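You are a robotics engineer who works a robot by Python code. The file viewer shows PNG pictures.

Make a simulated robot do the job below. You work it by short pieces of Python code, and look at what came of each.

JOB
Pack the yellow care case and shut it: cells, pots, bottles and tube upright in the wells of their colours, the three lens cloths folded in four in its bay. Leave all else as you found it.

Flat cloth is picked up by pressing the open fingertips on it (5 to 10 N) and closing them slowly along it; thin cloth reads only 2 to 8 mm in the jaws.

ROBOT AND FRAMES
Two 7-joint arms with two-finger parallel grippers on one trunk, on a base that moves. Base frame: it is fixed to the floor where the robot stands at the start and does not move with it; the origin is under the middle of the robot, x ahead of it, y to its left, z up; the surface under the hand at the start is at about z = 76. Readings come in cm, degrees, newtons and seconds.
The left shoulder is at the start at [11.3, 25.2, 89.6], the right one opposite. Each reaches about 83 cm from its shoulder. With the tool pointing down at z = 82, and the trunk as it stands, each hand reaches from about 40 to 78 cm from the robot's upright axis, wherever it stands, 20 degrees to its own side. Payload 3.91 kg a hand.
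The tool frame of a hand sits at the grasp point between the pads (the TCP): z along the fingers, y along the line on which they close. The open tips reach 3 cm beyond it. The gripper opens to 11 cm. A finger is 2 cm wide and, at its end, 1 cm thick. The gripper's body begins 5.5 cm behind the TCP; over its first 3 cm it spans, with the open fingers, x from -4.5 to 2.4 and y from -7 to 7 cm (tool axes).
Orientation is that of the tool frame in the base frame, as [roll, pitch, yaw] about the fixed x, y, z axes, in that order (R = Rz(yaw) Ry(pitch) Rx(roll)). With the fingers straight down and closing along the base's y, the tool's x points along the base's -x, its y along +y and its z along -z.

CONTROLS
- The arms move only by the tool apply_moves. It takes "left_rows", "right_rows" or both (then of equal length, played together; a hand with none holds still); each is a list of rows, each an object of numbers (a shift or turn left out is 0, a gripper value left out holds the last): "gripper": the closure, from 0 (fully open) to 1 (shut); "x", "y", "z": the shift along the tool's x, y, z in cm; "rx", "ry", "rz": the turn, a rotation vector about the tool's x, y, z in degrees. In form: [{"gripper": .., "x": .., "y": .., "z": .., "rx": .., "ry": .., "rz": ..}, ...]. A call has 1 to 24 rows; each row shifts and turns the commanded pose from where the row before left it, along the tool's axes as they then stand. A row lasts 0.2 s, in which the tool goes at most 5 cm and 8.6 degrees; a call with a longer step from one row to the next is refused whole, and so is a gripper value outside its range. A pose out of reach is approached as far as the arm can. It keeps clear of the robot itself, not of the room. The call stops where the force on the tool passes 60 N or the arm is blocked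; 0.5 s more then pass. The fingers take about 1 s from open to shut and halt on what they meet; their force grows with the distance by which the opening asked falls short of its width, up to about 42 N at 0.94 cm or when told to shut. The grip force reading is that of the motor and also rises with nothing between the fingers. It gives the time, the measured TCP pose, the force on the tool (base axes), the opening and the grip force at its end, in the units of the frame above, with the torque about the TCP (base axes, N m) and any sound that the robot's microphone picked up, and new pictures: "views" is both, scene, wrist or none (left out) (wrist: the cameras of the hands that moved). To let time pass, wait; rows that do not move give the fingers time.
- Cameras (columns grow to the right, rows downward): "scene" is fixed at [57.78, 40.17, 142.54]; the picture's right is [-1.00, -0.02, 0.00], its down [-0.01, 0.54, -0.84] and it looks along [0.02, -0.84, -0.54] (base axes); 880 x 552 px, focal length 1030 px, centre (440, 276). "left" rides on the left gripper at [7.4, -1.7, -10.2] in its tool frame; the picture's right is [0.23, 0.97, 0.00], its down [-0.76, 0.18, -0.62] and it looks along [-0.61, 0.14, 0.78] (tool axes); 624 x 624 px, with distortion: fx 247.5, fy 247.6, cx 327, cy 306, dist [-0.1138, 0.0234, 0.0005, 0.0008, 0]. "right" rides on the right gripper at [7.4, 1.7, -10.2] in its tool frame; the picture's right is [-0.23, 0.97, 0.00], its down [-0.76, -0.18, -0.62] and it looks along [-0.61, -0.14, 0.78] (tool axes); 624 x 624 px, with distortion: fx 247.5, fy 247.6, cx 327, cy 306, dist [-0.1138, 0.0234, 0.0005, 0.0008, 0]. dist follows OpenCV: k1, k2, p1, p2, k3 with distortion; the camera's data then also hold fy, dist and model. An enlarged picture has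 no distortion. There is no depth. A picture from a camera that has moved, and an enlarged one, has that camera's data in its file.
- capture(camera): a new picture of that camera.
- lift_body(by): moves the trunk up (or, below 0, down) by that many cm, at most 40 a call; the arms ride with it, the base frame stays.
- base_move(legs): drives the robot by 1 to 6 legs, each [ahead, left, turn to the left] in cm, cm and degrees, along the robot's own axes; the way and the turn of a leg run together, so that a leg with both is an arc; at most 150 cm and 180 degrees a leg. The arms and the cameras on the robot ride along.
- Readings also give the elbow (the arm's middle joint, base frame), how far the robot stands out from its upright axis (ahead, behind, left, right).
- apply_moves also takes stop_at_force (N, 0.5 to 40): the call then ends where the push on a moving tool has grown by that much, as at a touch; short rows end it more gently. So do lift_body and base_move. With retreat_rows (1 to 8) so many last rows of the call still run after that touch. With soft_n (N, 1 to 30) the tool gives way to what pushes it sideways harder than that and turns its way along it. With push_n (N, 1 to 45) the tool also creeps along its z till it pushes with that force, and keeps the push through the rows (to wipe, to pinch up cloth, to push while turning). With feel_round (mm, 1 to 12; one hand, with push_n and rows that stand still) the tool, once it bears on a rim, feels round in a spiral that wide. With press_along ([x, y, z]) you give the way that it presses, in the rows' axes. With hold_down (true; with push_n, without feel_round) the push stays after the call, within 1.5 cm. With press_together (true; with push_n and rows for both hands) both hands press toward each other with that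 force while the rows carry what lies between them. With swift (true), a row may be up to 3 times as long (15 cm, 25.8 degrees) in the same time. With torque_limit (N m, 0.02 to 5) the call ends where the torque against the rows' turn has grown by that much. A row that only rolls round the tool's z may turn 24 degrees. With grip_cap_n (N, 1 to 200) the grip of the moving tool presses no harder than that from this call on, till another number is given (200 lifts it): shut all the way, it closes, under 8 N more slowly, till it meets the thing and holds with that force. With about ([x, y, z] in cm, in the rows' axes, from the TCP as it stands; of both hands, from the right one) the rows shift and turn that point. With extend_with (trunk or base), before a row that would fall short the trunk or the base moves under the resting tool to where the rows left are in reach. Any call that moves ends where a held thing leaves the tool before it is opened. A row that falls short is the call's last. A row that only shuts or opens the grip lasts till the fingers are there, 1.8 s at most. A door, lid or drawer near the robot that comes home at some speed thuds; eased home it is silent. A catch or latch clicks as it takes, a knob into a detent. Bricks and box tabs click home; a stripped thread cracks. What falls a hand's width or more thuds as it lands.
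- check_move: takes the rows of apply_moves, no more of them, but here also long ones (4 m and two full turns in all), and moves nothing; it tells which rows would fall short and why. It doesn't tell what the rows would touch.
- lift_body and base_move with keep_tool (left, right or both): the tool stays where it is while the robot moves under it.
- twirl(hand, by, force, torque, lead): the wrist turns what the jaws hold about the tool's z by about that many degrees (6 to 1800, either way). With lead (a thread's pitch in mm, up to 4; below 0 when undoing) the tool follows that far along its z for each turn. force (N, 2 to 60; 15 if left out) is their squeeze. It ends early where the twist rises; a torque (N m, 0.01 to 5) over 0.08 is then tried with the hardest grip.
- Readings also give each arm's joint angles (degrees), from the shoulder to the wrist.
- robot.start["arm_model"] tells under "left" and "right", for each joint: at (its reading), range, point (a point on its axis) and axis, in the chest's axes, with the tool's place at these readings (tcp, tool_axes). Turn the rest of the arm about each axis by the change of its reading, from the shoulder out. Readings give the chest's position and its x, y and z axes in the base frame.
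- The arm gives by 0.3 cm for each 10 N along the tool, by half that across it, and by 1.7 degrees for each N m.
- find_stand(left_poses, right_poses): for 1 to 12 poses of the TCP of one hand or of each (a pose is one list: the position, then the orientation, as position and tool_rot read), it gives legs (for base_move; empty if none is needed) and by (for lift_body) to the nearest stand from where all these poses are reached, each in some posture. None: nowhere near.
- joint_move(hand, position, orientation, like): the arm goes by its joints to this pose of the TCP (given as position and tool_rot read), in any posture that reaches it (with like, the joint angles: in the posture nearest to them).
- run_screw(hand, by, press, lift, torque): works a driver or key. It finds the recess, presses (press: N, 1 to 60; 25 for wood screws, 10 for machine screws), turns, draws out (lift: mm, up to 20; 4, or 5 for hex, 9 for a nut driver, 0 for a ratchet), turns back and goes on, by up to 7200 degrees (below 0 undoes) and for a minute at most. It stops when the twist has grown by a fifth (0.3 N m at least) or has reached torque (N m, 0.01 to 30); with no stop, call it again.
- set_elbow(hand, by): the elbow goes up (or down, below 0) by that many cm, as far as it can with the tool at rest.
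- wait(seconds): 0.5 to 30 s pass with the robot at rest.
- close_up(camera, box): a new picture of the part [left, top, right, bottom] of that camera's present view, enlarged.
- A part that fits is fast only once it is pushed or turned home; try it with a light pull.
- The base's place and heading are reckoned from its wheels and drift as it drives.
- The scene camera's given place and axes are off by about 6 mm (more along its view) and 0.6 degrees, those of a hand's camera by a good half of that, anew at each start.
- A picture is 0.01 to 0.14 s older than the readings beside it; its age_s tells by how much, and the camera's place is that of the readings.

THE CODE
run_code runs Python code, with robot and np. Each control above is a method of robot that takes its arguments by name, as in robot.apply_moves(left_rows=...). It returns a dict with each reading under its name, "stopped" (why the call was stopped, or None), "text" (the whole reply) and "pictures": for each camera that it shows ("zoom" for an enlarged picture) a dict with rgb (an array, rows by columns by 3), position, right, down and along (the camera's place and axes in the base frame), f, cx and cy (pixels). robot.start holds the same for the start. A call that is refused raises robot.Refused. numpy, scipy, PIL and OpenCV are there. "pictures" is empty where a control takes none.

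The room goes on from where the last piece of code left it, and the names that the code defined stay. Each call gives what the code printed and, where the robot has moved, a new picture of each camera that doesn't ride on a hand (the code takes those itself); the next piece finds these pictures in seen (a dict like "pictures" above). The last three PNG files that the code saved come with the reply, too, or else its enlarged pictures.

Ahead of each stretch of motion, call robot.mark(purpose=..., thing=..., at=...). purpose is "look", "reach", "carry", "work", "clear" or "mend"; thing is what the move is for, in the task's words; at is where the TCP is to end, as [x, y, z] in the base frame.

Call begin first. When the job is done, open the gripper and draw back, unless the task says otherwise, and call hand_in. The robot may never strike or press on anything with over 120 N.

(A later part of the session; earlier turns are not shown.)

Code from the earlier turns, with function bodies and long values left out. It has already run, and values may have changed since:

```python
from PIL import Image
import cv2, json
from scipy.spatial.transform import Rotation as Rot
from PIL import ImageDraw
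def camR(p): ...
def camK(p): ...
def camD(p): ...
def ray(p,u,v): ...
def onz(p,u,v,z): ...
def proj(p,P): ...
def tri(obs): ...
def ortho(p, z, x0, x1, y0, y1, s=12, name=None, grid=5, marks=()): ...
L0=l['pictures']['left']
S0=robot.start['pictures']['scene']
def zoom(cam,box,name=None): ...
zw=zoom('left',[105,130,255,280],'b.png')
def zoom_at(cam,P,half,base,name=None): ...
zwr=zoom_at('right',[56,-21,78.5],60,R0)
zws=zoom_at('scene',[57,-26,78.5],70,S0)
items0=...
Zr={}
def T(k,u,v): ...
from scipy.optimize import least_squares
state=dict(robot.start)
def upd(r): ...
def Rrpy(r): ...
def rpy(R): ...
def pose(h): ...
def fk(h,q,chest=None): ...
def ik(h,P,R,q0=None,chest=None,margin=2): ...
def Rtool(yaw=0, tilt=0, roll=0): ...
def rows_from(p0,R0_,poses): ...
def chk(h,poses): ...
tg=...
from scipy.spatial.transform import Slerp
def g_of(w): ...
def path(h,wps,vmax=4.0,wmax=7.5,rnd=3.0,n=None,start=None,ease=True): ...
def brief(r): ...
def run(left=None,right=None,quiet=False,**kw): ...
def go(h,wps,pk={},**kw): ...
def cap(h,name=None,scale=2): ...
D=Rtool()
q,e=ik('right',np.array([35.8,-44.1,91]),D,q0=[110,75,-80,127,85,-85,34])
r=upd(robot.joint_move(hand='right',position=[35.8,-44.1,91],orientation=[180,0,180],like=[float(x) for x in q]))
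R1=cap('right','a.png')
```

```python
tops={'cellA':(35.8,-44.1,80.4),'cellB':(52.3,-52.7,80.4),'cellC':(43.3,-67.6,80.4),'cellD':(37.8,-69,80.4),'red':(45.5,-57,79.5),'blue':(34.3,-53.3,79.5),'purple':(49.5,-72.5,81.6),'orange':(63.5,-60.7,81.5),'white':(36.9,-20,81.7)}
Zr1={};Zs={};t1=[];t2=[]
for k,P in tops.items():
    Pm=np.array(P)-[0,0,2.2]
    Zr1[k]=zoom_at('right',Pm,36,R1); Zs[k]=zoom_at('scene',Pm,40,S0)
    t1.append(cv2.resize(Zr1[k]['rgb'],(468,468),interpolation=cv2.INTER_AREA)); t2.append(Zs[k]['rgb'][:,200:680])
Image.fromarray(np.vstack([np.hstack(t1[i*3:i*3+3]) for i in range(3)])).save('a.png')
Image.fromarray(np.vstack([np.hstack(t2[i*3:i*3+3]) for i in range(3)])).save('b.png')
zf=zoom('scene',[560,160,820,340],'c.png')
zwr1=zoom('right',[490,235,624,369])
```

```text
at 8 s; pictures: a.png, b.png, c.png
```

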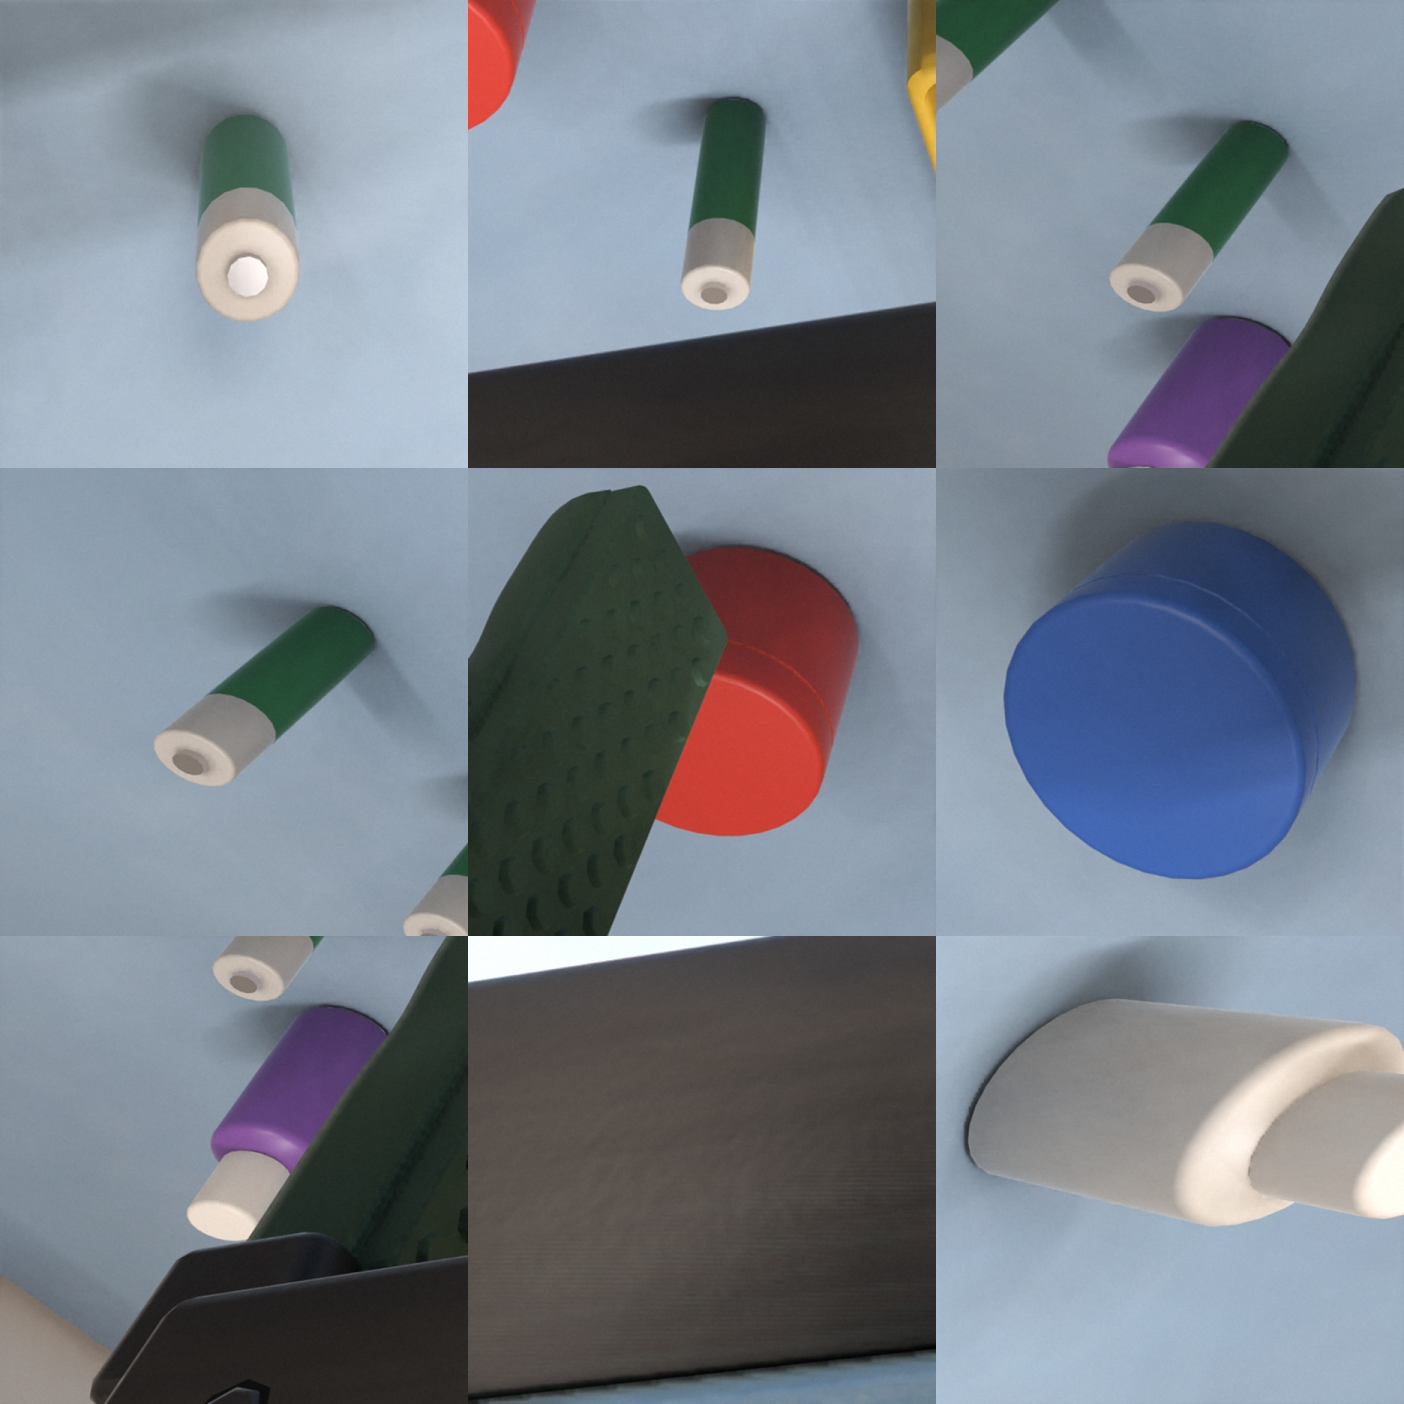

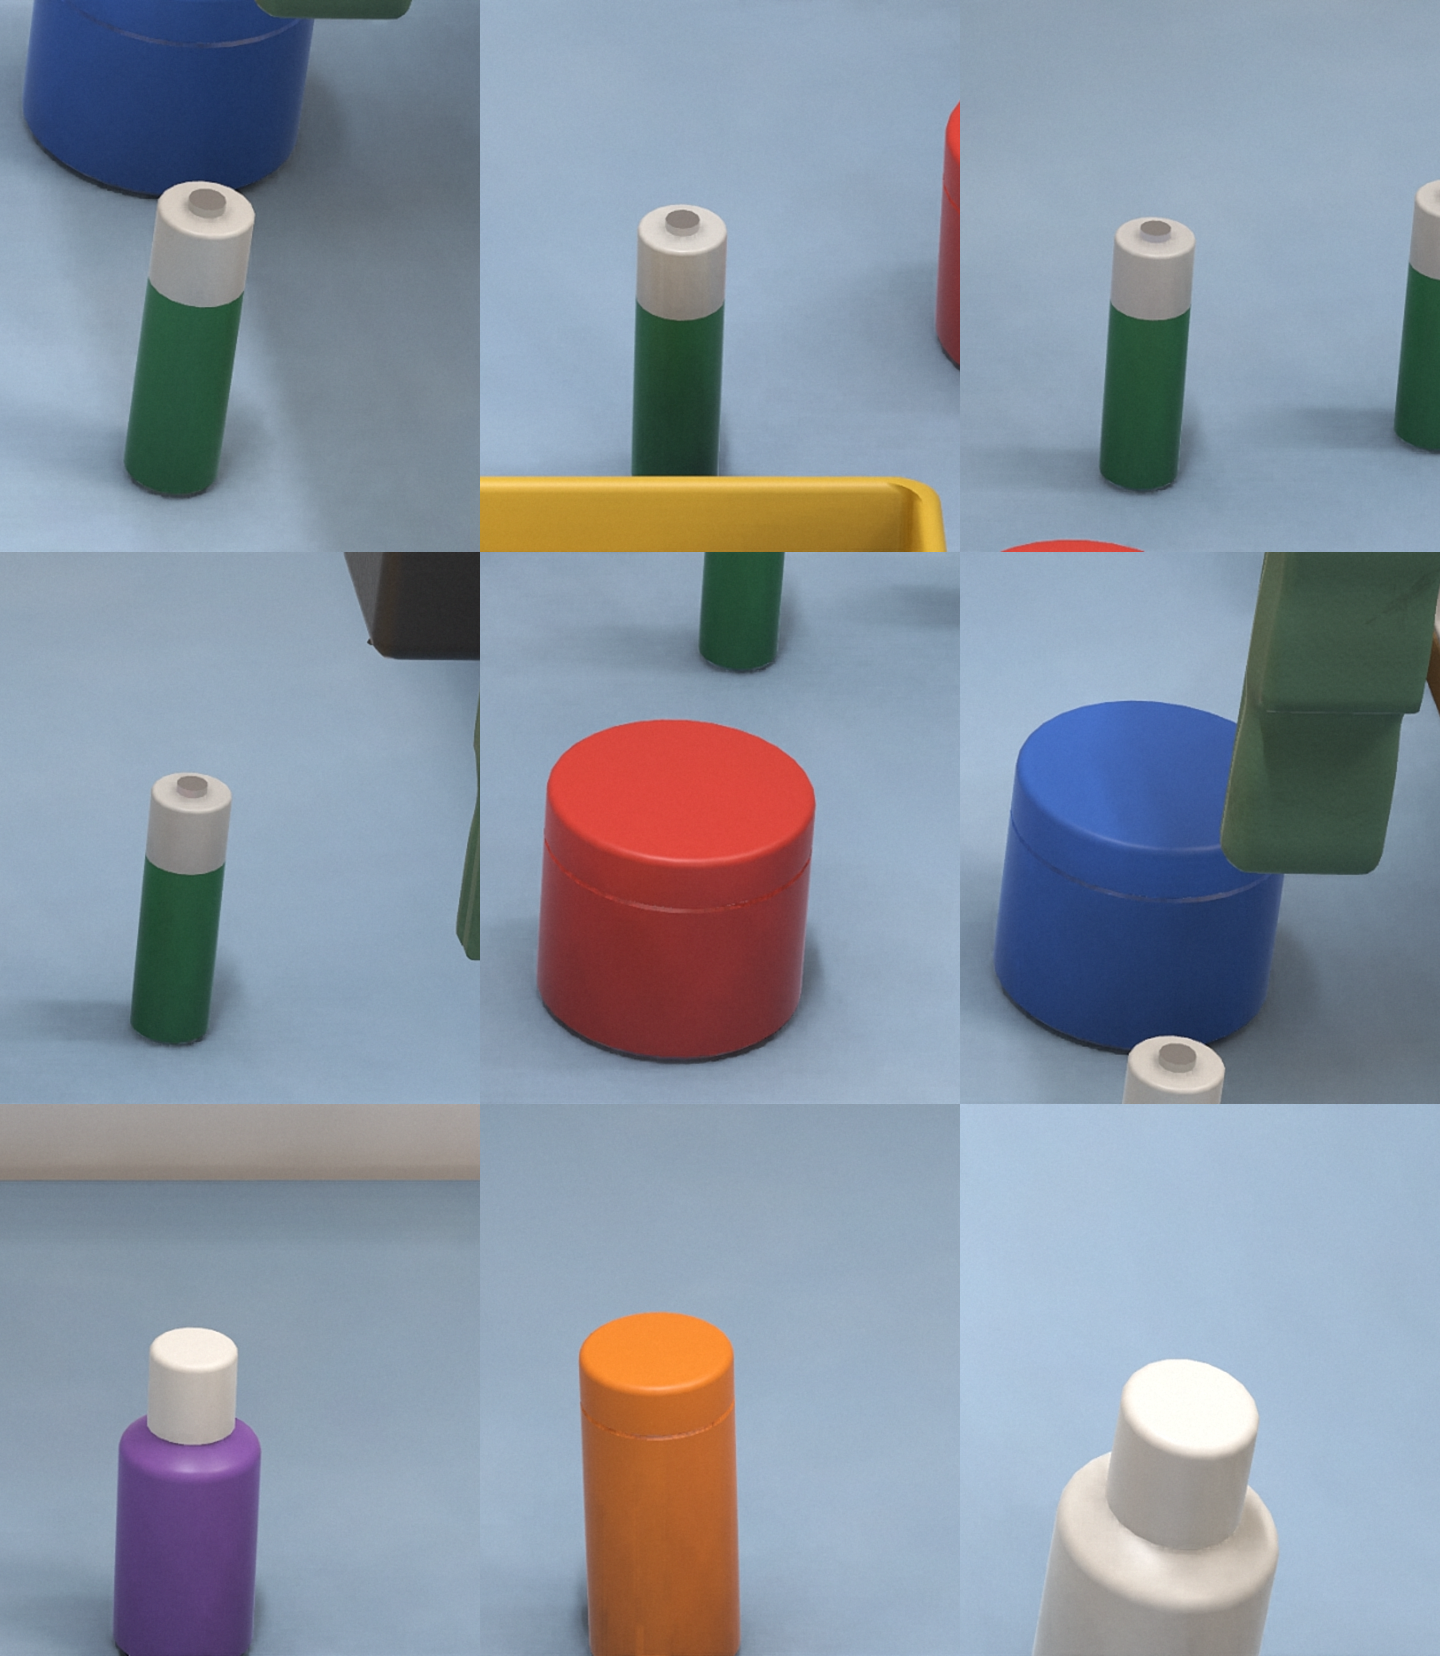

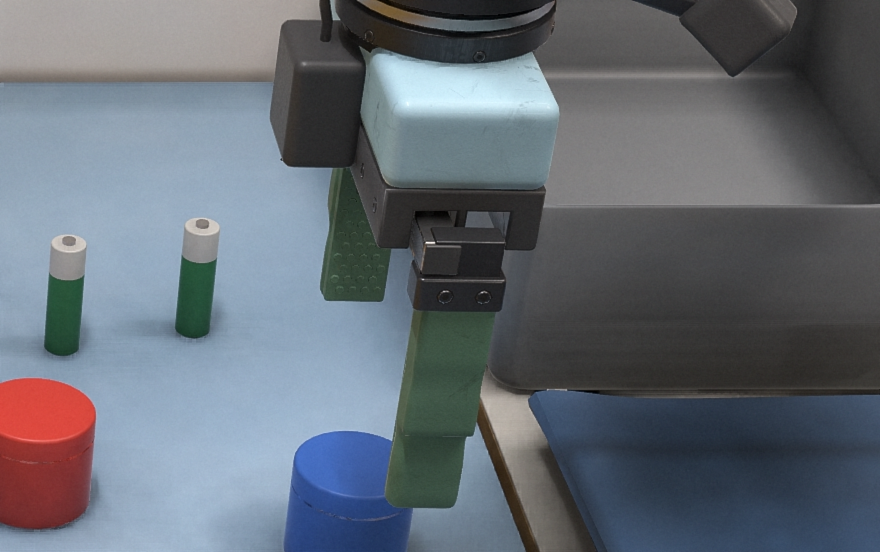

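```python
from scipy.ndimage import map_coordinates, gaussian_filter, gaussian_filter1d
def samp(p,P,blur=1.0):
    key='_b%g'%blur
    if key not in p: p[key]=np.stack([gaussian_filter(p['rgb'][...,c].astype(np.float32),blur) for c in range(3)],-1)
    uv=proj(p,P.reshape(-1,3)); H,W=p['rgb'].shape[:2]
    ok=(uv[:,0]>1)&(uv[:,0]<W-2)&(uv[:,1]>1)&(uv[:,1]<H-2)
    v=np.stack([map_coordinates(p[key][...,c],[uv[:,1],uv[:,0]],order=1,mode='nearest') for c in range(3)],-1)
    return v.reshape(P.shape[:-1]+(3,)),ok.reshape(P.shape[:-1])
RINGC=dict(green=(90,180,120),white=(235,235,235),purple=(150,110,195),orange=(240,145,70),blue=(75,115,200),red=(220,80,75))
def ringness(v,col):
    r,g,b=v[...,0],v[...,1],v[...,2]
    f={'green':g-np.maximum(r,b),'white':(np.minimum(np.minimum(r,g),b)-110)*.6,'purple':np.minimum(r,b)-g+ .3*(b-g),'orange':np.minimum((r-g)*.8,(r-b)*.5)-np.maximum(0,170-r),'blue':(b-r)*.5,'red':(r-g)*.5}[col]
    return np.clip(f,0,60)
RO=dict(green=1.2,white=1.8,purple=1.8,orange=1.8,blue=2.7,red=2.7)
def fit_ring(p,c,col,z,search=1.0,ro=None):
    ro=ro or RO[col]; th=np.linspace(0,2*np.pi,90,endpoint=False); e=np.stack([np.cos(th),np.sin(th),0*th],1)
    g=np.arange(-search,search+.01,.07); C=np.stack(np.meshgrid(g+c[0],g+c[1],[z],indexing='ij'),-1).reshape(-1,3)
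    v,ok=samp(p,C[:,None]+(ro-.18)*e[None,::2]); v2,ok2=samp(p,C[:,None]+(ro+.2)*e[None,::2])
    sc=((ringness(v,col)-ringness(v2,col))*ok).mean(1); c=C[sc.argmax()]
    rr=np.arange(ro-.22,ro+.25,.005)
    for it in range(2):
        v,ok=samp(p,c+rr[None,:,None]*e[:,None]); f=gaussian_filter1d(ringness(v,col),3,axis=1,order=1)
        gm=np.linalg.norm(gaussian_filter1d(v,3,axis=1,order=1),axis=2)*(f<0)
        j=gm.argmax(1); a=np.arange(len(th))
        good=ok.all(1)&(ringness(v,col)[a,np.clip(j-16,0,len(rr)-1)]>12)&(ringness(v,col)[a,np.clip(j+16,0,len(rr)-1)]<15)&(j>3)&(j<len(rr)-4)
        if good.sum()<12: return None
        Q=(c+rr[j][:,None]*e)[good][:,:2]
        s=least_squares(lambda x:np.hypot(*(Q-x[:2]).T)-x[2],[c[0],c[1],ro],loss='cauchy',f_scale=.012)
        c=np.array([s.x[0],s.x[1],z])
    inl=np.abs(s.fun)<.025
    return dict(c=c,r=s.x[2],n=int(inl.sum()),Q=Q[inl])
wells0={'g1':(51.4,-15.3,'green'),'g2':(51.4,-19.4,'green'),'g3':(51.4,-23.5,'green'),'g4':(51.4,-27.6,'green'),'white':(56.5,-15.9,'white'),'purple':(56.5,-21.4,'purple'),'orange':(56.5,-26.9,'orange'),'red':(63,-17.2,'red'),'blue':(63,-25.3,'blue')}
zws2=zoom('scene',[330,430,560,552])
OBS=[]
for nm,p in (('L0',zw),('R0',zwr),('S',zws),('R1',zwr1)):
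    for k,(x,y,col) in wells0.items():
        f=fit_ring(p,(x,y),col,77.7,1.2)
        if f and f['n']>38:
            print(nm,k,np.round(f['c'],2),round(f['r'],3),f['n']); OBS.append((nm,'w'+k,p,*proj(p,f['c'])[0]))
```

```text
L0 g1 [ 51.73 -15.24  77.7 ] 1.22 90
L0 g2 [ 51.76 -19.38  77.7 ] 1.221 90
L0 g3 [ 51.8  -23.52  77.7 ] 1.221 90
L0 g4 [ 51.83 -27.67  77.7 ] 1.222 90
L0 white [ 56.76 -15.8   77.7 ] 1.814 90
L0 purple [ 56.81 -21.35  77.7 ] 1.812 90
L0 orange [ 56.86 -26.9   77.7 ] 1.816 90
L0 red [ 63.21 -17.15  77.7 ] 2.719 46
L0 blue [ 63.28 -25.21  77.7 ] 2.717 69
R0 g1 [ 51.74 -15.28  77.7 ] 1.219 90
R0 g2 [ 51.72 -19.42  77.7 ] 1.22 90
R0 g3 [ 51.71 -23.56  77.7 ] 1.22 69
R0 g4 [ 51.7 -27.7  77.7] 1.22 90
R0 white [ 56.74 -15.94  77.7 ] 1.813 90
R0 orange [ 56.71 -27.04  77.7 ] 1.802 54
R0 blue [ 63.11 -25.48  77.7 ] 2.692 53
S g2 [ 51.91 -19.02  77.7 ] 1.202 41
S g3 [ 51.97 -23.05  77.7 ] 1.192 90
S g4 [ 52.02 -27.07  77.7 ] 1.192 90
S purple [ 56.88 -20.9   77.7 ] 1.772 77
S orange [ 56.95 -26.3   77.7 ] 1.772 90
S blue [ 63.26 -24.62  77.7 ] 2.651 90
R1 g1 [ 51.16 -14.89  77.7 ] 1.214 85
R1 g2 [ 51.16 -19.04  77.7 ] 1.213 90
R1 g3 [ 51.16 -23.17  77.7 ] 1.198 56
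R1 white [ 56.08 -15.59  77.7 ] 1.793 66
at 8 s; pictures: 101_zoom.png
```

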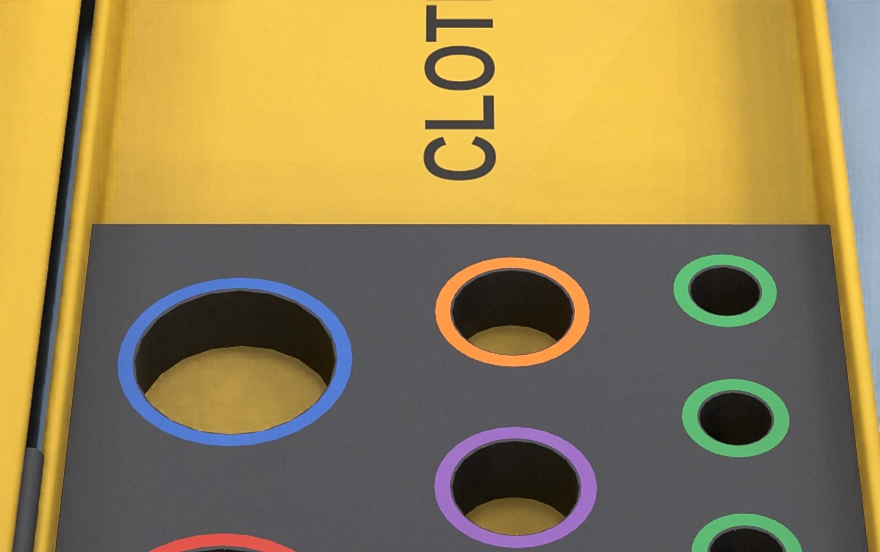

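```python
def TT(Z,k,u,v):
    i=list(items0).index(k); return (Z[k],(u-468*(i%3)+.5)*624/468-.5,(v-468*(i//3)+.5)*624/468-.5)
def TS(k,u,v):
    i=list(items0).index(k); return (Zs[k],u-480*(i%3)+200,v-552*(i//3))
OB=list(OBS)
for k,u,v in [('cellA',240.5,270),('cellB',701.5,300),('cellC',1148,300.5),('cellD',202.5,754),('red',710,736),('blue',1169,723),('purple',187,1257),('orange',697,1272),('white',1254,1191)]: OB.append(('R0',k)+TT(Zr,k,u,v))
for k,u,v in [('cellA',247.5,276),('cellB',713.5,295.5),('cellC',1141,293.5),('cellD',187,763),('blue',1156,735)]: OB.append(('R1',k)+TT(Zr1,k,u,v))
for k,u,v in [('cellA',207,200),('cellB',682.5,218.5),('cellC',1155.5,228),('cellD',192,784),('red',681,790),('blue',1153,777),('purple',194,1348),('orange',657,1352),('white',1190,1405)]: OB.append(('S',k)+TS(k,u,v))
OB.append(('L0','white',L0,311/2,42/2))
def adj(p,dp,dr):
    q=dict(p); Rd=Rot.from_rotvec(dr,degrees=True).as_matrix(); q['position']=np.array(p['position'])+dp
    for k in('right','down','along'): q[k]=Rd@np.array(p[k])
    return q
def bundle(OB,views,L0s,groups,sig={}):
    names=list(L0s); nv=len(views); vi={v:i for i,v in enumerate(views)}
    def unpack(x):
        V=x[:6*nv].reshape(nv,6); H=x[6*nv:6*nv+12].reshape(2,6); Lm=x[6*nv+12:].reshape(-1,3); return V,H,dict(zip(names,Lm))
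    def off(v,V,H):
        o=V[vi[v]].copy()
        if v[0] in 'LR': o+=H['LR'.index(v[0])]
        return o
    def res(x):
        V,H,Lm=unpack(x); r=[]
        for v,k,p,u,w in OB:
            o=off(v,V,H); d=Rot.from_rotvec(o[3:],degrees=True).apply(RAY[(v,k)]); e=Lm[k]-np.array(p['position'])-o[:3]
            r+=list(np.cross(d,e)/(0.02 if k[0]=='w' and k!='white' else (0.025 if k[:4]=='cell' else .08))/(4 if (v,k)==('L0','white') else 1))
        for v in views:
            r+=list(V[vi[v]]/np.array([.6,1,.8,.5,.5,.5] if v=='S' else [.18,.18,.18,.15,.15,.15]))
        r+=list((H/np.array([.2,.2,.2,.25,.25,.25])).ravel())
        for g in groups:
            zs=np.array([Lm[k][2] for k in g]); r+=list((zs-zs.mean())/.005)
        return np.array(r)
    RAY={(v,k):ray(p,u,w) for v,k,p,u,w in OB}
    s=least_squares(res,np.r_[np.zeros(6*nv+12),np.array([L0s[k] for k in names]).ravel()])
    V,H,Lm=unpack(s.x); print('cost',s.cost,'n',len(s.fun))
    for v in views: print(v,np.round(off(v,V,H),2))
    return {v:off(v,V,H) for v in views},Lm,H
L0s={**{'w'+k:(x,y,77.7) for k,(x,y,c) in wells0.items()},**tops}
G=[['w'+k for k in wells0],['cellA','cellB','cellC','cellD'],['red','blue'],['purple','white']]
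offs,Lm,Hh=bundle(OB,['L0','R0','R1','S'],L0s,G)
for k,v in Lm.items(): print(k,np.round(v,2))
def A(p,v): return adj(p,offs[v][:3],offs[v][3:])
print('fingertip near',onz(A(zf,'S'),422,507,88.05),'far',onz(A(zf,'S'),353,301,88.05))
for k,u,v in [('cellA',170,470),('cellC',1139,468),('cellD',169,1021),('red',670,985)]:
    p,uu,vv=TS(k,u,v); p=A(p,'S'); d=ray(p,uu,vv); o=p['position']; t=(Lm[k][1]-o[1])/d[1]; print(k,'base',np.round(o+t*d,2))
```

```text
cost 15.451873798017264 n 203
L0 [-0.09 -0.01  0.01 -0.08 -0.17 -0.29]
R0 [-0.13  0.03 -0.14  0.08 -0.43  0.44]
R1 [ 0.29 -0.11  0.07 -0.15 -0.69  0.02]
S [-0.06  0.89  0.27 -0.66 -0.22 -0.42]
wg1 [ 51.59 -15.22  78.1 ]
wg2 [ 51.6  -19.33  78.1 ]
wg3 [ 51.62 -23.44  78.1 ]
wg4 [ 51.64 -27.55  78.1 ]
wwhite [ 56.58 -15.82  78.1 ]
wpurple [ 56.6  -21.32  78.1 ]
worange [ 56.63 -26.84  78.1 ]
wred [ 62.97 -17.19  78.1 ]
wblue [ 63.01 -25.21  78.1 ]
cellA [ 35.99 -44.01  80.73]
cellB [ 52.45 -52.39  80.73]
cellC [ 43.62 -67.21  80.73]
cellD [ 38.19 -68.62  80.73]
red [ 45.74 -56.58  79.57]
blue [ 34.57 -53.05  79.57]
purple [ 49.77 -71.88  81.86]
orange [ 63.98 -60.28  81.61]
white [ 36.92 -19.95  81.86]
fingertip near [ 36.10645622 -38.17925919  88.05      ] far [ 36.12584698 -50.33787383  88.05      ]
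cellA base [ 35.98 -44.01  75.68]
cellC base [ 43.6  -67.21  75.79]
cellD base [ 38.18 -68.62  75.8 ]
red base [ 45.72 -56.58  75.75]
at 8 s; pictures: none, as the robot has not moved
```

```python
ZT=75.75
robot.mark(purpose='reach',thing='first cell',at=[35.75,-43.95,81.6])
r=go('right',[([35.75,-43.95,85],D,4.0),([35.75,-43.95,81.6],D,4.0)],pk=dict(vmax=2.0))
R2=cap('right')
zg=zoom_at('right',[35.9,-44,78.6],80,R2,'a.png')
zs=zoom_at('scene',[35.9,-44,79.6],46,S0,'b.png')
```

```text
t=9.7 stopped=None
l p=[40.05, 15.99, 94.03] rot=[-179.9, -0.3, -179.8] F=[-0.6, -0.5, 0.3] w=11.0 gf=0.1 q=[141, 44, -93, 126, 106, -90, 82]
r p=[35.77, -43.95, 81.53] rot=[179.8, -0.1, 179.9] F=[0.2, -0.6, 0.3] w=4.0 gf=0.0 q=[96, 94, -72, 127, 86, -82, 34]
right joints allow a turn about the tool's z of: [130.0, -200.0]
at 10 s; pictures: scene, a.png, b.png
```

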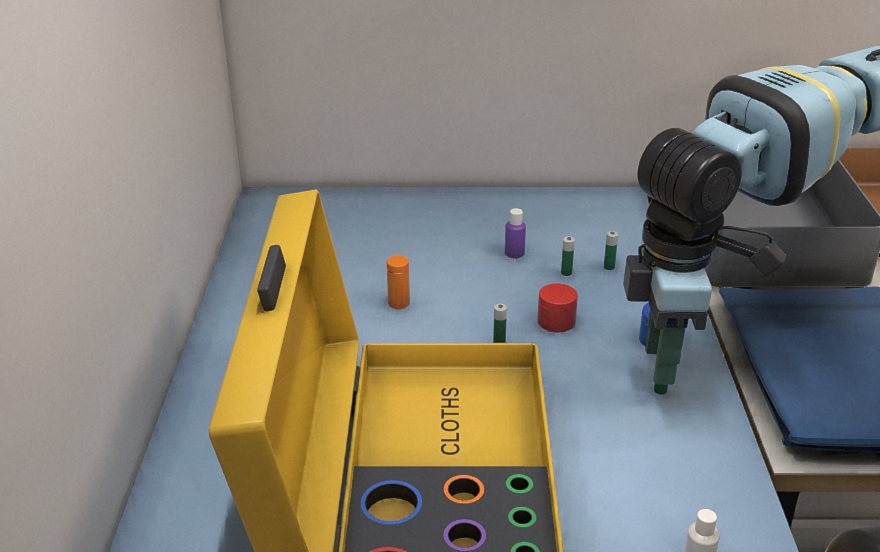

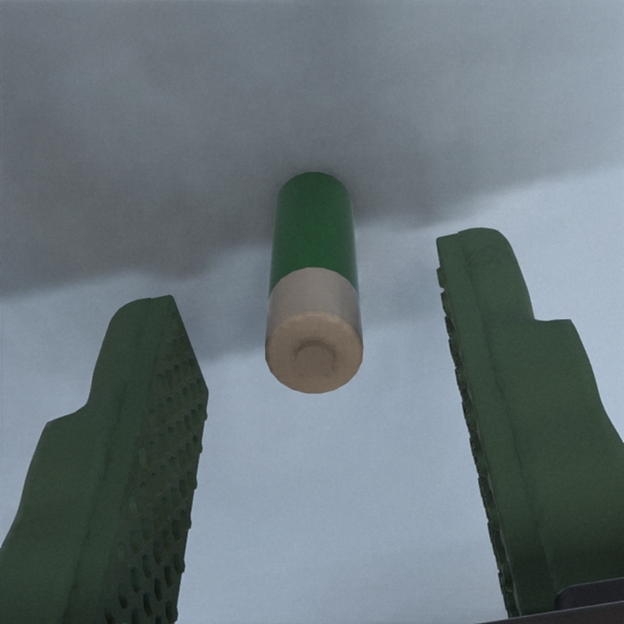

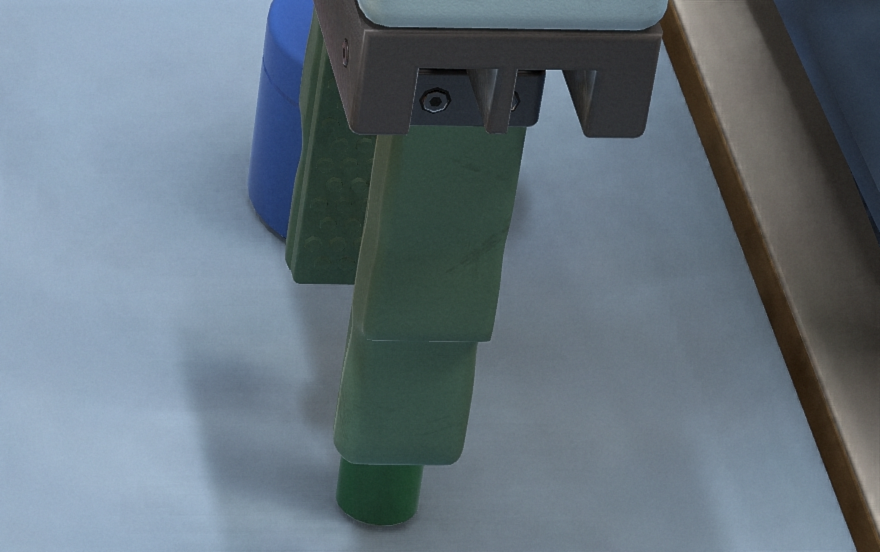

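```python
print(onz(zg,172,296,78.53),onz(zg,208,392,78.53),onz(zg,437,237,78.53))
print('nub',onz(zg,314,361,80.73),'top',onz(zg,314,352,80.6))
print('near tip',onz(A(zs,'S'),397,464,78.53),onz(A(zs,'S'),397,464,78.8))
def edge_fit_circle(p,c,r,z=None,ang=(0,360),dr=.25,fixr=False,n=72):
    c=np.array(c,float); th=np.radians(np.linspace(ang[0],ang[1],n)); e=np.stack([np.cos(th),np.sin(th),0*th],1)
    for it in range(3):
        rr=np.arange(r-dr,r+dr,.005)
        v,ok=samp(p,c+rr[None,:,None]*e[:,None]); gm=np.linalg.norm(gaussian_filter1d(v,3,axis=1,order=1),axis=2); j=gm.argmax(1)
        Q=(c+rr[j][:,None]*e)[ok.all(1)][:,:2]
        if fixr: s=least_squares(lambda x:np.hypot(*(Q-x[:2]).T)-r,c[:2],loss='cauchy',f_scale=.015)
        else: s=least_squares(lambda x:np.hypot(*(Q-x[:2]).T)-x[2],[c[0],c[1],r],loss='cauchy',f_scale=.015); r=s.x[2]
        c[:2]=s.x[:2]; dr=max(dr*.6,.08)
    return c,r,int((np.abs(s.fun)<.025).sum())
print(edge_fit_circle(zg,onz(zg,314,352,80.55),.71,ang=(-100,100),dr=.12))
print(edge_fit_circle(zg,onz(zg,314,205,75.8),.71,ang=(90,240),dr=.15))
print(edge_fit_circle(zg,onz(zg,314,305,79.25),.71,ang=(100,240),dr=.15))
```

```text
[ 35.00812392 -46.13245716  78.53      ] [ 36.92171922 -46.12950164  78.53      ] [ 34.96911852 -41.86428875  78.53      ]
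nub [ 35.33825471 -43.88409882  80.73      ] top [ 35.27434437 -43.86895504  80.6       ]
near tip [ 36.36511947 -41.49530092  78.53      ] [ 36.45479453 -41.14858221  78.8       ]
(array([ 35.31240591, -43.88354952,  80.55      ]), np.float64(0.6968454278686003), 70)
(array([ 35.25426753, -43.87726661,  75.8       ]), np.float64(0.6881884561511318), 70)
(array([ 35.39314609, -43.90379382,  79.25      ]), np.float64(0.7416504461886876), 64)
at 10 s; pictures: none, as the robot has not moved
```

```python
P=np.array([35.3,-43.85,81.55])
robot.mark(purpose='reach',thing='first cell',at=list(P))
r=run(right=[(P,D,g_of(3.2)),(P,D,g_of(2.4)),(P,D,1.0)],grip_cap_n=18)
zg2=zoom('right',[260,160,410,310],'a.png')
print(edge_fit_circle(zg2,[35.25,-43.88,80.55],.70,ang=(-70,70),dr=.15))
print(edge_fit_circle(zg2,[35.25,-43.88,75.8],.70,ang=(110,230),dr=.15))
```

```text
t=11.6 stopped=None
l p=[40.05, 15.99, 94.03] rot=[-179.9, -0.3, -179.8] F=[-0.6, -0.6, 0.4] w=11.0 gf=0.0 q=[141, 44, -93, 126, 106, -90, 82]
r p=[35.37, -43.84, 81.53] rot=[-179.8, 0.0, 179.9] F=[-0.1, -0.4, 0.1] w=1.33 gf=18.1 q=[96, 94, -72, 128, 86, -82, 35]
right joints allow a turn about the tool's z of: [130.0, -200.0]
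(array([ 35.41027477, -43.87024685,  80.55      ]), np.float64(0.6922933177677042), 62)
(array([ 35.30826585, -43.88006484,  75.8       ]), np.float64(0.6932956239466477), 72)
at 12 s; pictures: scene, a.png
```

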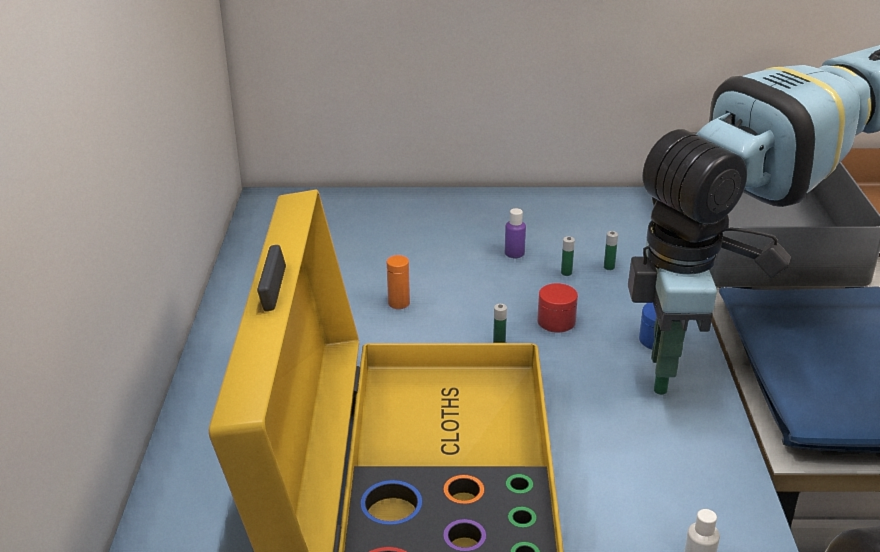

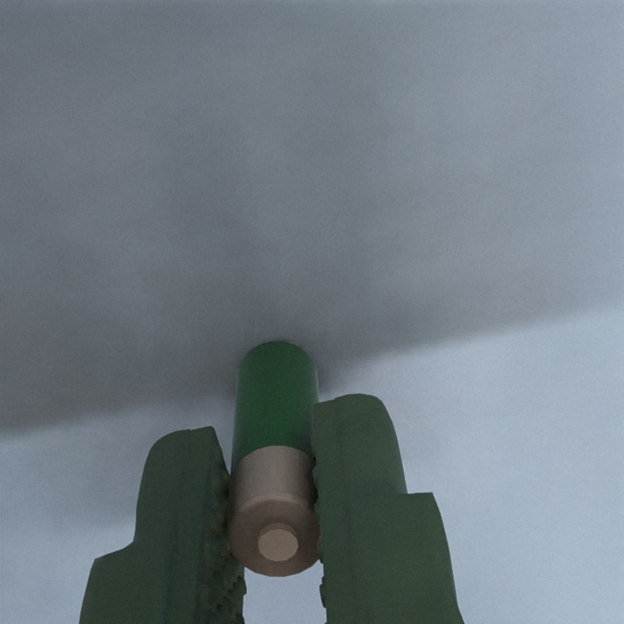

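```python
WELL={k:Lm['w'+k].copy() for k in wells0}; WCOL={k:v[2] for k,v in wells0.items()}
RRAD=dict(green=1.22*.99,white=1.813*.99,purple=1.813*.99,orange=1.813*.99,blue=2.715*.99,red=2.715*.99)
def look_wells(keys,z=78.1,half=75,name='a.png',at=None):
    base=cap('right'); p0,_=pose('right')
    p=zoom_at('right',at if at is not None else [p0[0],p0[1],78.3],half,base,name); out={}
    for k in keys:
        f=fit_ring(p,WELL[k][:2]+np.array([-.4,.1]),WCOL[k],z,.8)
        if f and f['n']>20: out[k]=f; print(k,np.round(f['c'],3),'r',round(f['r'],3),'n',f['n'],'off',np.round(f['c']-WELL[k],3)[:2])
    return p,out
tgt=np.array([51.1,-15.1,85.0])
robot.mark(purpose='carry',thing='first cell',at=[51.1,-15.1,81.9])
r=go('right',[([35.37,-43.84,87.5],D),([51.1,-15.1,87.5],D),(tgt,D)])
p,fs=look_wells(['g1','g2','white','purple'],at=[52.5,-16.8,78.1],half=85)
```

```text
t=14.5 stopped=None
l p=[40.04, 15.99, 94.04] rot=[-179.9, -0.3, -179.8] F=[-0.2, -1.0, 0.4] w=11.0 gf=0.0 q=[141, 44, -93, 126, 106, -90, 82]
r p=[50.98, -15.04, 85.06] rot=[-180.0, 0.3, -179.9] F=[0.2, -0.1, -0.2] w=1.33 gf=17.5 q=[112, 35, -77, 104, 82, -98, 67]
right joints allow a turn about the tool's z of: [110.0, -240.0]
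g1 [ 51.305 -15.514  78.1  ] r 1.198 n 66 off [-0.283 -0.291]
g2 [ 51.347 -19.591  78.1  ] r 1.198 n 90 off [-0.256 -0.258]
purple [ 56.273 -21.527  78.1  ] r 1.762 n 55 off [-0.328 -0.208]
at 14 s; pictures: scene, a.png
```

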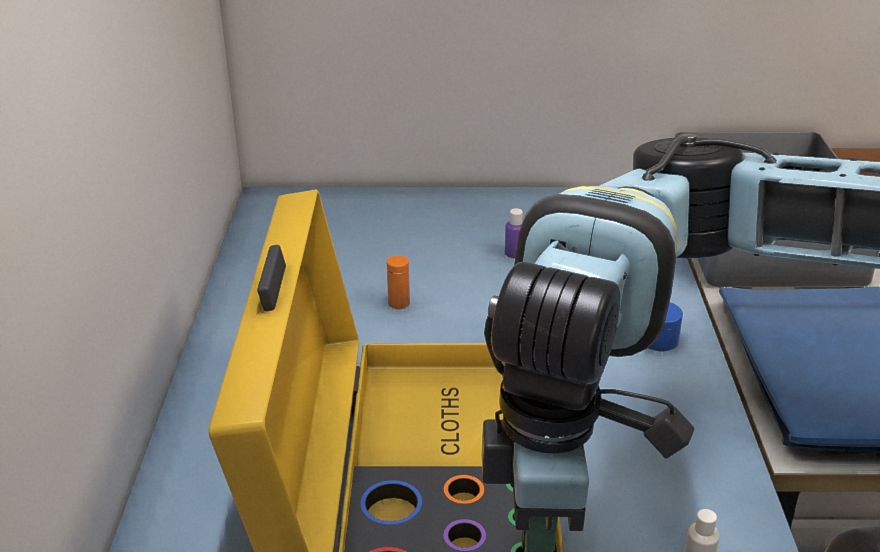

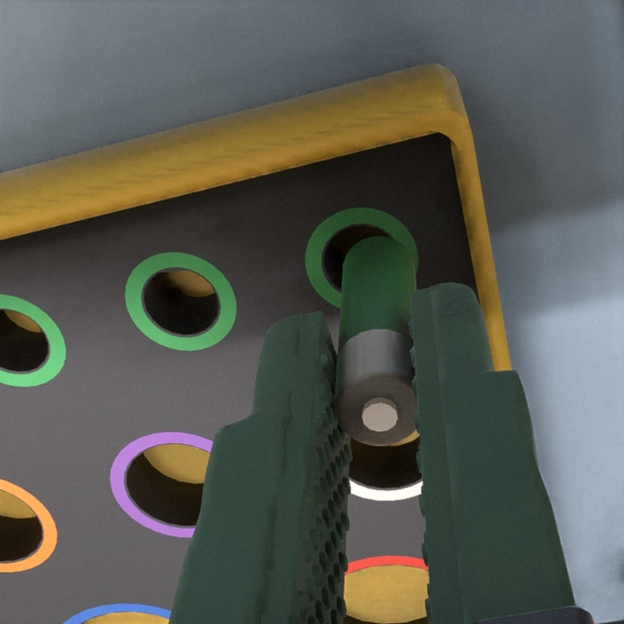

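```python
def to_tool(P,pp=None):
    p0,R=pp if pp else pose('right'); return R.T@(np.array(P,float)-p0)
def from_tool(t,pp=None):
    p0,R=pp if pp else pose('right'); return p0+R@np.array(t,float)
bt=to_tool([35.308,-43.880,75.8],(np.array([35.37,-43.84,81.53]),Rrpy([-179.8,0,179.9]))); print(bt)
b=from_tool(bt); print(b, edge_fit_circle(p,b,.693,ang=(120,230),dr=.08,fixr=True))
def insert(c,bt,R=D,zb=76.1,zfoam=78.1,f=4):
    off=R@bt
    def T_(z): return np.array([c[0],c[1],z])-off
    z0=from_tool(bt)[2]
    zs=[max(z0-.3,zfoam+.7),zfoam+.4,zfoam,zfoam-.45,zfoam-.95,zfoam-1.45,zb+.1,zb-.3]
    r=run(right=[(T_(z),R,None) for z in zs],stop_at_force=f)
    print('bottom now',np.round(from_tool(bt),2)); return r
r=insert(fs['g1']['c'],bt)
z_=zoom('right',[250,150,420,320],'a.png')
```

```text
[ 0.06193009 -0.02010647  5.73010509]
[ 50.94810852 -15.06016216  79.32964919] (array([ 50.96456422, -15.0670947 ,  79.32964919]), 0.693, 64)
t=16.8 stopped=stopped in row 8 (right hand): the force on the tool changed by as much as was asked; the commanded pose now lies on the row's line, as far along as the tool got
l p=[40.04, 15.99, 94.03] rot=[-179.9, -0.3, -179.8] F=[-0.1, -0.6, 0.4] w=11.0 gf=0.0 q=[141, 44, -93, 126, 106, -90, 82]
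r p=[51.36, -15.54, 81.98] rot=[-180.0, -0.2, -179.8] F=[0.1, -0.2, 0.7] w=1.33 gf=17.7 q=[109, 36, -78, 103, 80, -96, 65]
right joints allow a turn about the tool's z of: [110.0, -230.0]
stopped in row 8 (right hand): the force on the tool changed by as much as was asked; the commanded pose now lies on the row's line, as far along as the tool got
bottom now [ 51.28 -15.56  76.25]
at 17 s; pictures: scene, a.png
```

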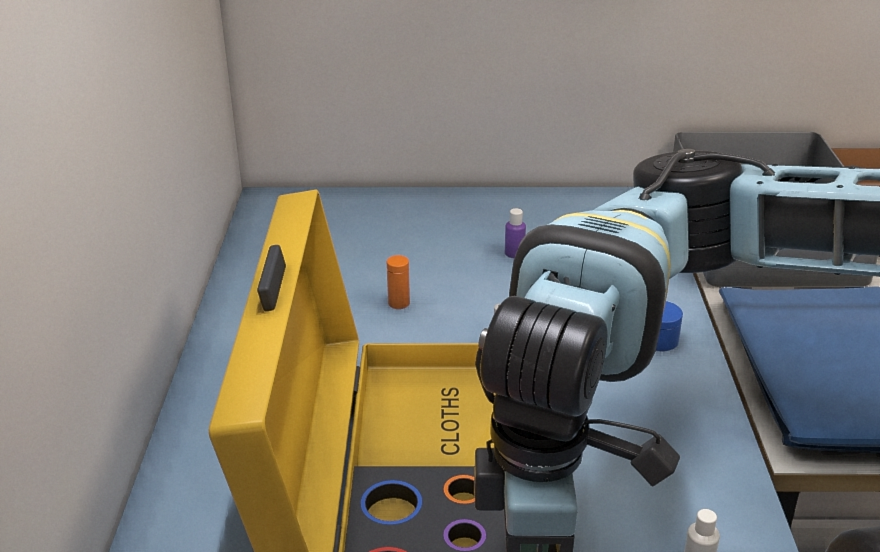

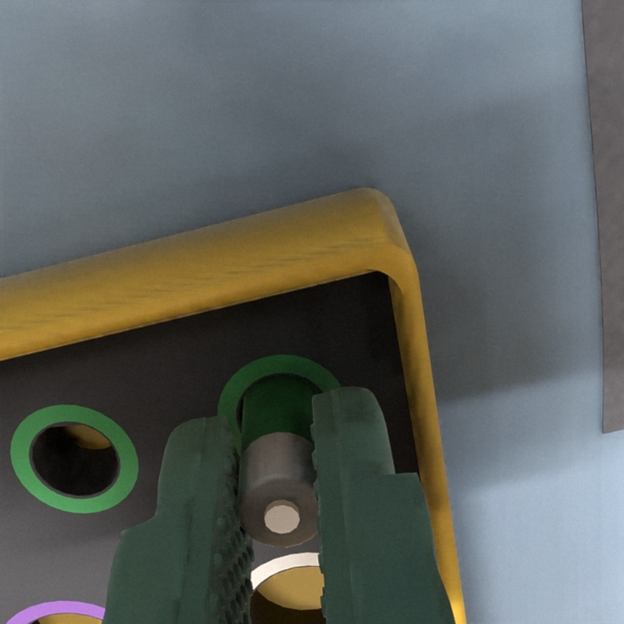

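```python
def release_to(wopen,wps,purpose_thing,lift=4.5,pk={}):
    p0,R=pose('right'); 
    robot.mark(purpose='clear',thing=purpose_thing[0],at=list(p0+[0,0,lift]))
    run(right=[(p0,R,g_of(wopen))],quiet=True)
    robot.mark(purpose='reach',thing=purpose_thing[1],at=[float(x) for x in wps[-1][0]])
    return go('right',[(p0+[0,0,lift],R,wopen)]+wps,pk={'rnd':1.5,**pk})
def see_item(key,ztop,rtop,name='a.png',half=70,ang=(-80,80),dr=.3):
    base=cap('right'); c0=np.array([Lm[key][0]-.45,Lm[key][1]+.1,ztop])
    p=zoom_at('right',c0-[0,0,1.5],half,base)
    # coarse search on the top rim
    th=np.linspace(0,2*np.pi,60,endpoint=False); e=np.stack([np.cos(th),np.sin(th),0*th],1)
    g=np.arange(-1,1.01,.06); C=np.stack(np.meshgrid(g+c0[0],g+c0[1],[ztop],indexing='ij'),-1).reshape(-1,3)
    v,_=samp(p,C[:,None]+(rtop-.07)*e[None]); v2,_=samp(p,C[:,None]+(rtop+.07)*e[None])
    c=C[np.sqrt(np.linalg.norm(v-v2,axis=2)).mean(1).argmax()]
    c,rr,n=edge_fit_circle(p,c,rtop,ang=(-100,100),dr=.1)
    I=Image.fromarray(p['rgb']); d=ImageDraw.Draw(I)
    for zz in (ztop,ZT+.05):
        for u,w in proj(p,np.array([c[0],c[1],zz])+rr*e): d.ellipse([u-1,w-1,u+1,w+1],fill=(255,255,0))
    I.save(name); print(key,np.round(c,2),round(rr,3),n,'off',np.round(c-Lm[key],2)[:2]); return c,p
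r=release_to(2.15,[([51.6,-22,87.5],D,3),([52.0,-52.3,87.5],D,4),([52.0,-52.3,85],D,4)],('first cell','second cell'),lift=5.5)
c,p=see_item('cellB',80.55,.695)
```

```text
t=20.3 stopped=None
l p=[40.05, 15.99, 94.03] rot=[-179.9, -0.3, -179.8] F=[-0.4, -0.5, 0.5] w=11.0 gf=0.0 q=[141, 44, -93, 126, 106, -90, 82]
r p=[51.95, -52.31, 85.05] rot=[179.9, 0.1, 179.8] F=[0.0, 0.1, -0.1] w=3.84 gf=0.1 q=[109, 71, -73, 84, 85, -94, 12]
right joints allow a turn about the tool's z of: [160.0, -180.0]
cellB [ 51.9  -52.57  80.55] 0.705 71 off [-0.55 -0.18]
at 20 s; pictures: scene, a.png
```

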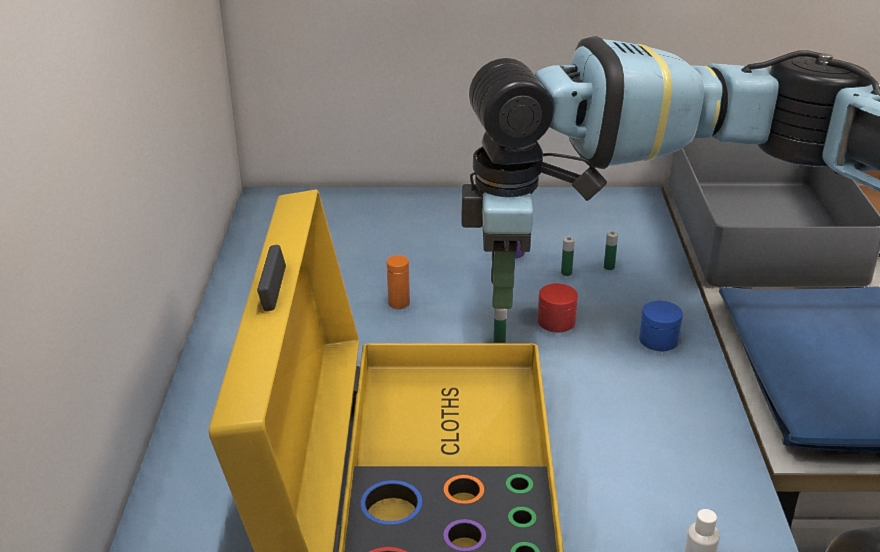

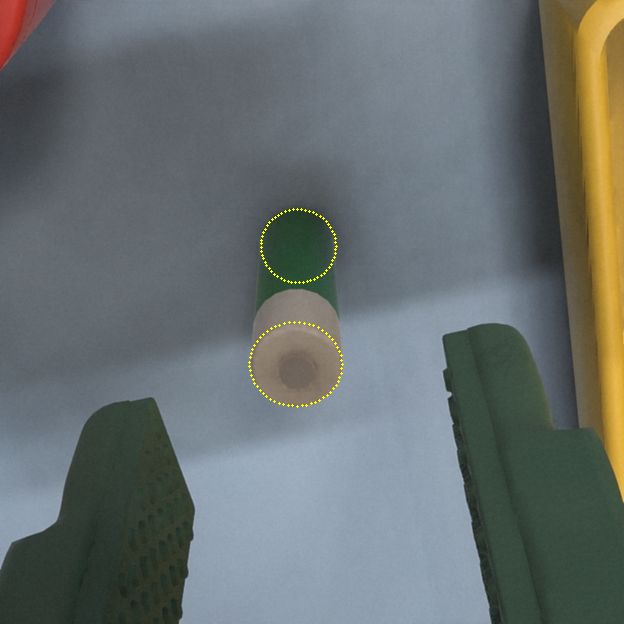

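```python
def grasp(c,z,thing,R=D,w0=None,cap_n=18):
    P=np.array([c[0],c[1],z]); robot.mark(purpose='reach',thing=thing,at=list(P))
    p0,_=pose('right')
    pts=path('right',[(P+[0,0,min(2.0,(p0[2]-z)*.6)],R,w0),(P,R,w0)],vmax=1.5,rnd=1)
    return run(right=pts+[(P,R,None),(P,R,1.0)],grip_cap_n=cap_n)
def held_cell(c,name='b.png'):
    p=zoom('right',[260,160,410,310],name)
    t,rt,nt=edge_fit_circle(p,[c[0],c[1],80.55],.70,ang=(-70,70),dr=.15)
    b,rb,nb=edge_fit_circle(p,[c[0]-.05,c[1],75.8],.70,ang=(110,230),dr=.2)
    print('top',np.round(t,2),round(rt,3),nt,'bottom',np.round(b,2),round(rb,3),nb)
    return to_tool(b)
r=grasp(c,81.7,'second cell')
bt=held_cell(c); print(bt)
if 1.1<state['right_gripper_width']<1.5:
    w=np.array([51.35,-19.6,79.3]); tgt=w-D@bt
    robot.mark(purpose='carry',thing='second cell',at=list(tgt-[0,0,3.1]))
    p0,_=pose('right')
    r=go('right',[([p0[0],p0[1],87.5],D),([tgt[0],tgt[1],87.5],D),(tgt,D)],pk=dict(rnd=2))
    p,fs=look_wells(['g2','g3','purple','orange'],at=[52.5,-21,78.1],half=85)
    b=from_tool(bt); print(b, edge_fit_circle(p,b,.693,ang=(120,230),dr=.08,fixr=True))
```

```text
t=23.2 stopped=None
l p=[40.05, 15.99, 94.03] rot=[-179.9, -0.3, -179.8] F=[-0.4, -0.5, 0.5] w=11.0 gf=0.1 q=[141, 44, -93, 126, 106, -90, 82]
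r p=[51.84, -52.5, 81.74] rot=[-179.6, 0.1, -179.7] F=[0.2, 0.1, 0.0] w=1.33 gf=17.9 q=[106, 71, -73, 84, 84, -89, 12]
right joints allow a turn about the tool's z of: [160.0, -180.0]
top [ 51.91 -52.56  80.55] 0.653 61 bottom [ 51.82 -52.56  75.8 ] 0.699 72
[ 0.02920737 -0.01492207  5.940207  ]
t=26.0 stopped=None
l p=[40.05, 15.97, 94.04] rot=[-179.9, -0.3, -179.8] F=[0.1, -0.7, 0.1] w=11.0 gf=0.2 q=[141, 44, -93, 126, 106, -90, 82]
r p=[51.57, -19.54, 85.34] rot=[179.8, 0.1, 179.8] F=[-0.2, 0.0, -0.2] w=1.33 gf=17.6 q=[111, 41, -75, 104, 83, -99, 62]
right joints allow a turn about the tool's z of: [110.0, -230.0]
g2 [ 51.253 -19.602  78.1  ] r 1.197 n 70 off [-0.349 -0.269]
g3 [ 51.295 -23.675  78.1  ] r 1.197 n 90 off [-0.323 -0.236]
purple [ 56.164 -21.515  78.1  ] r 1.752 n 22 off [-0.437 -0.195]
orange [ 56.237 -26.99   78.1  ] r 1.767 n 77 off [-0.392 -0.154]
[ 51.55118072 -19.53412106  79.39973517] (array([ 51.53057466, -19.56396039,  79.39973517]), 0.693, 72)
at 26 s; pictures: scene, b.png, a.png
```

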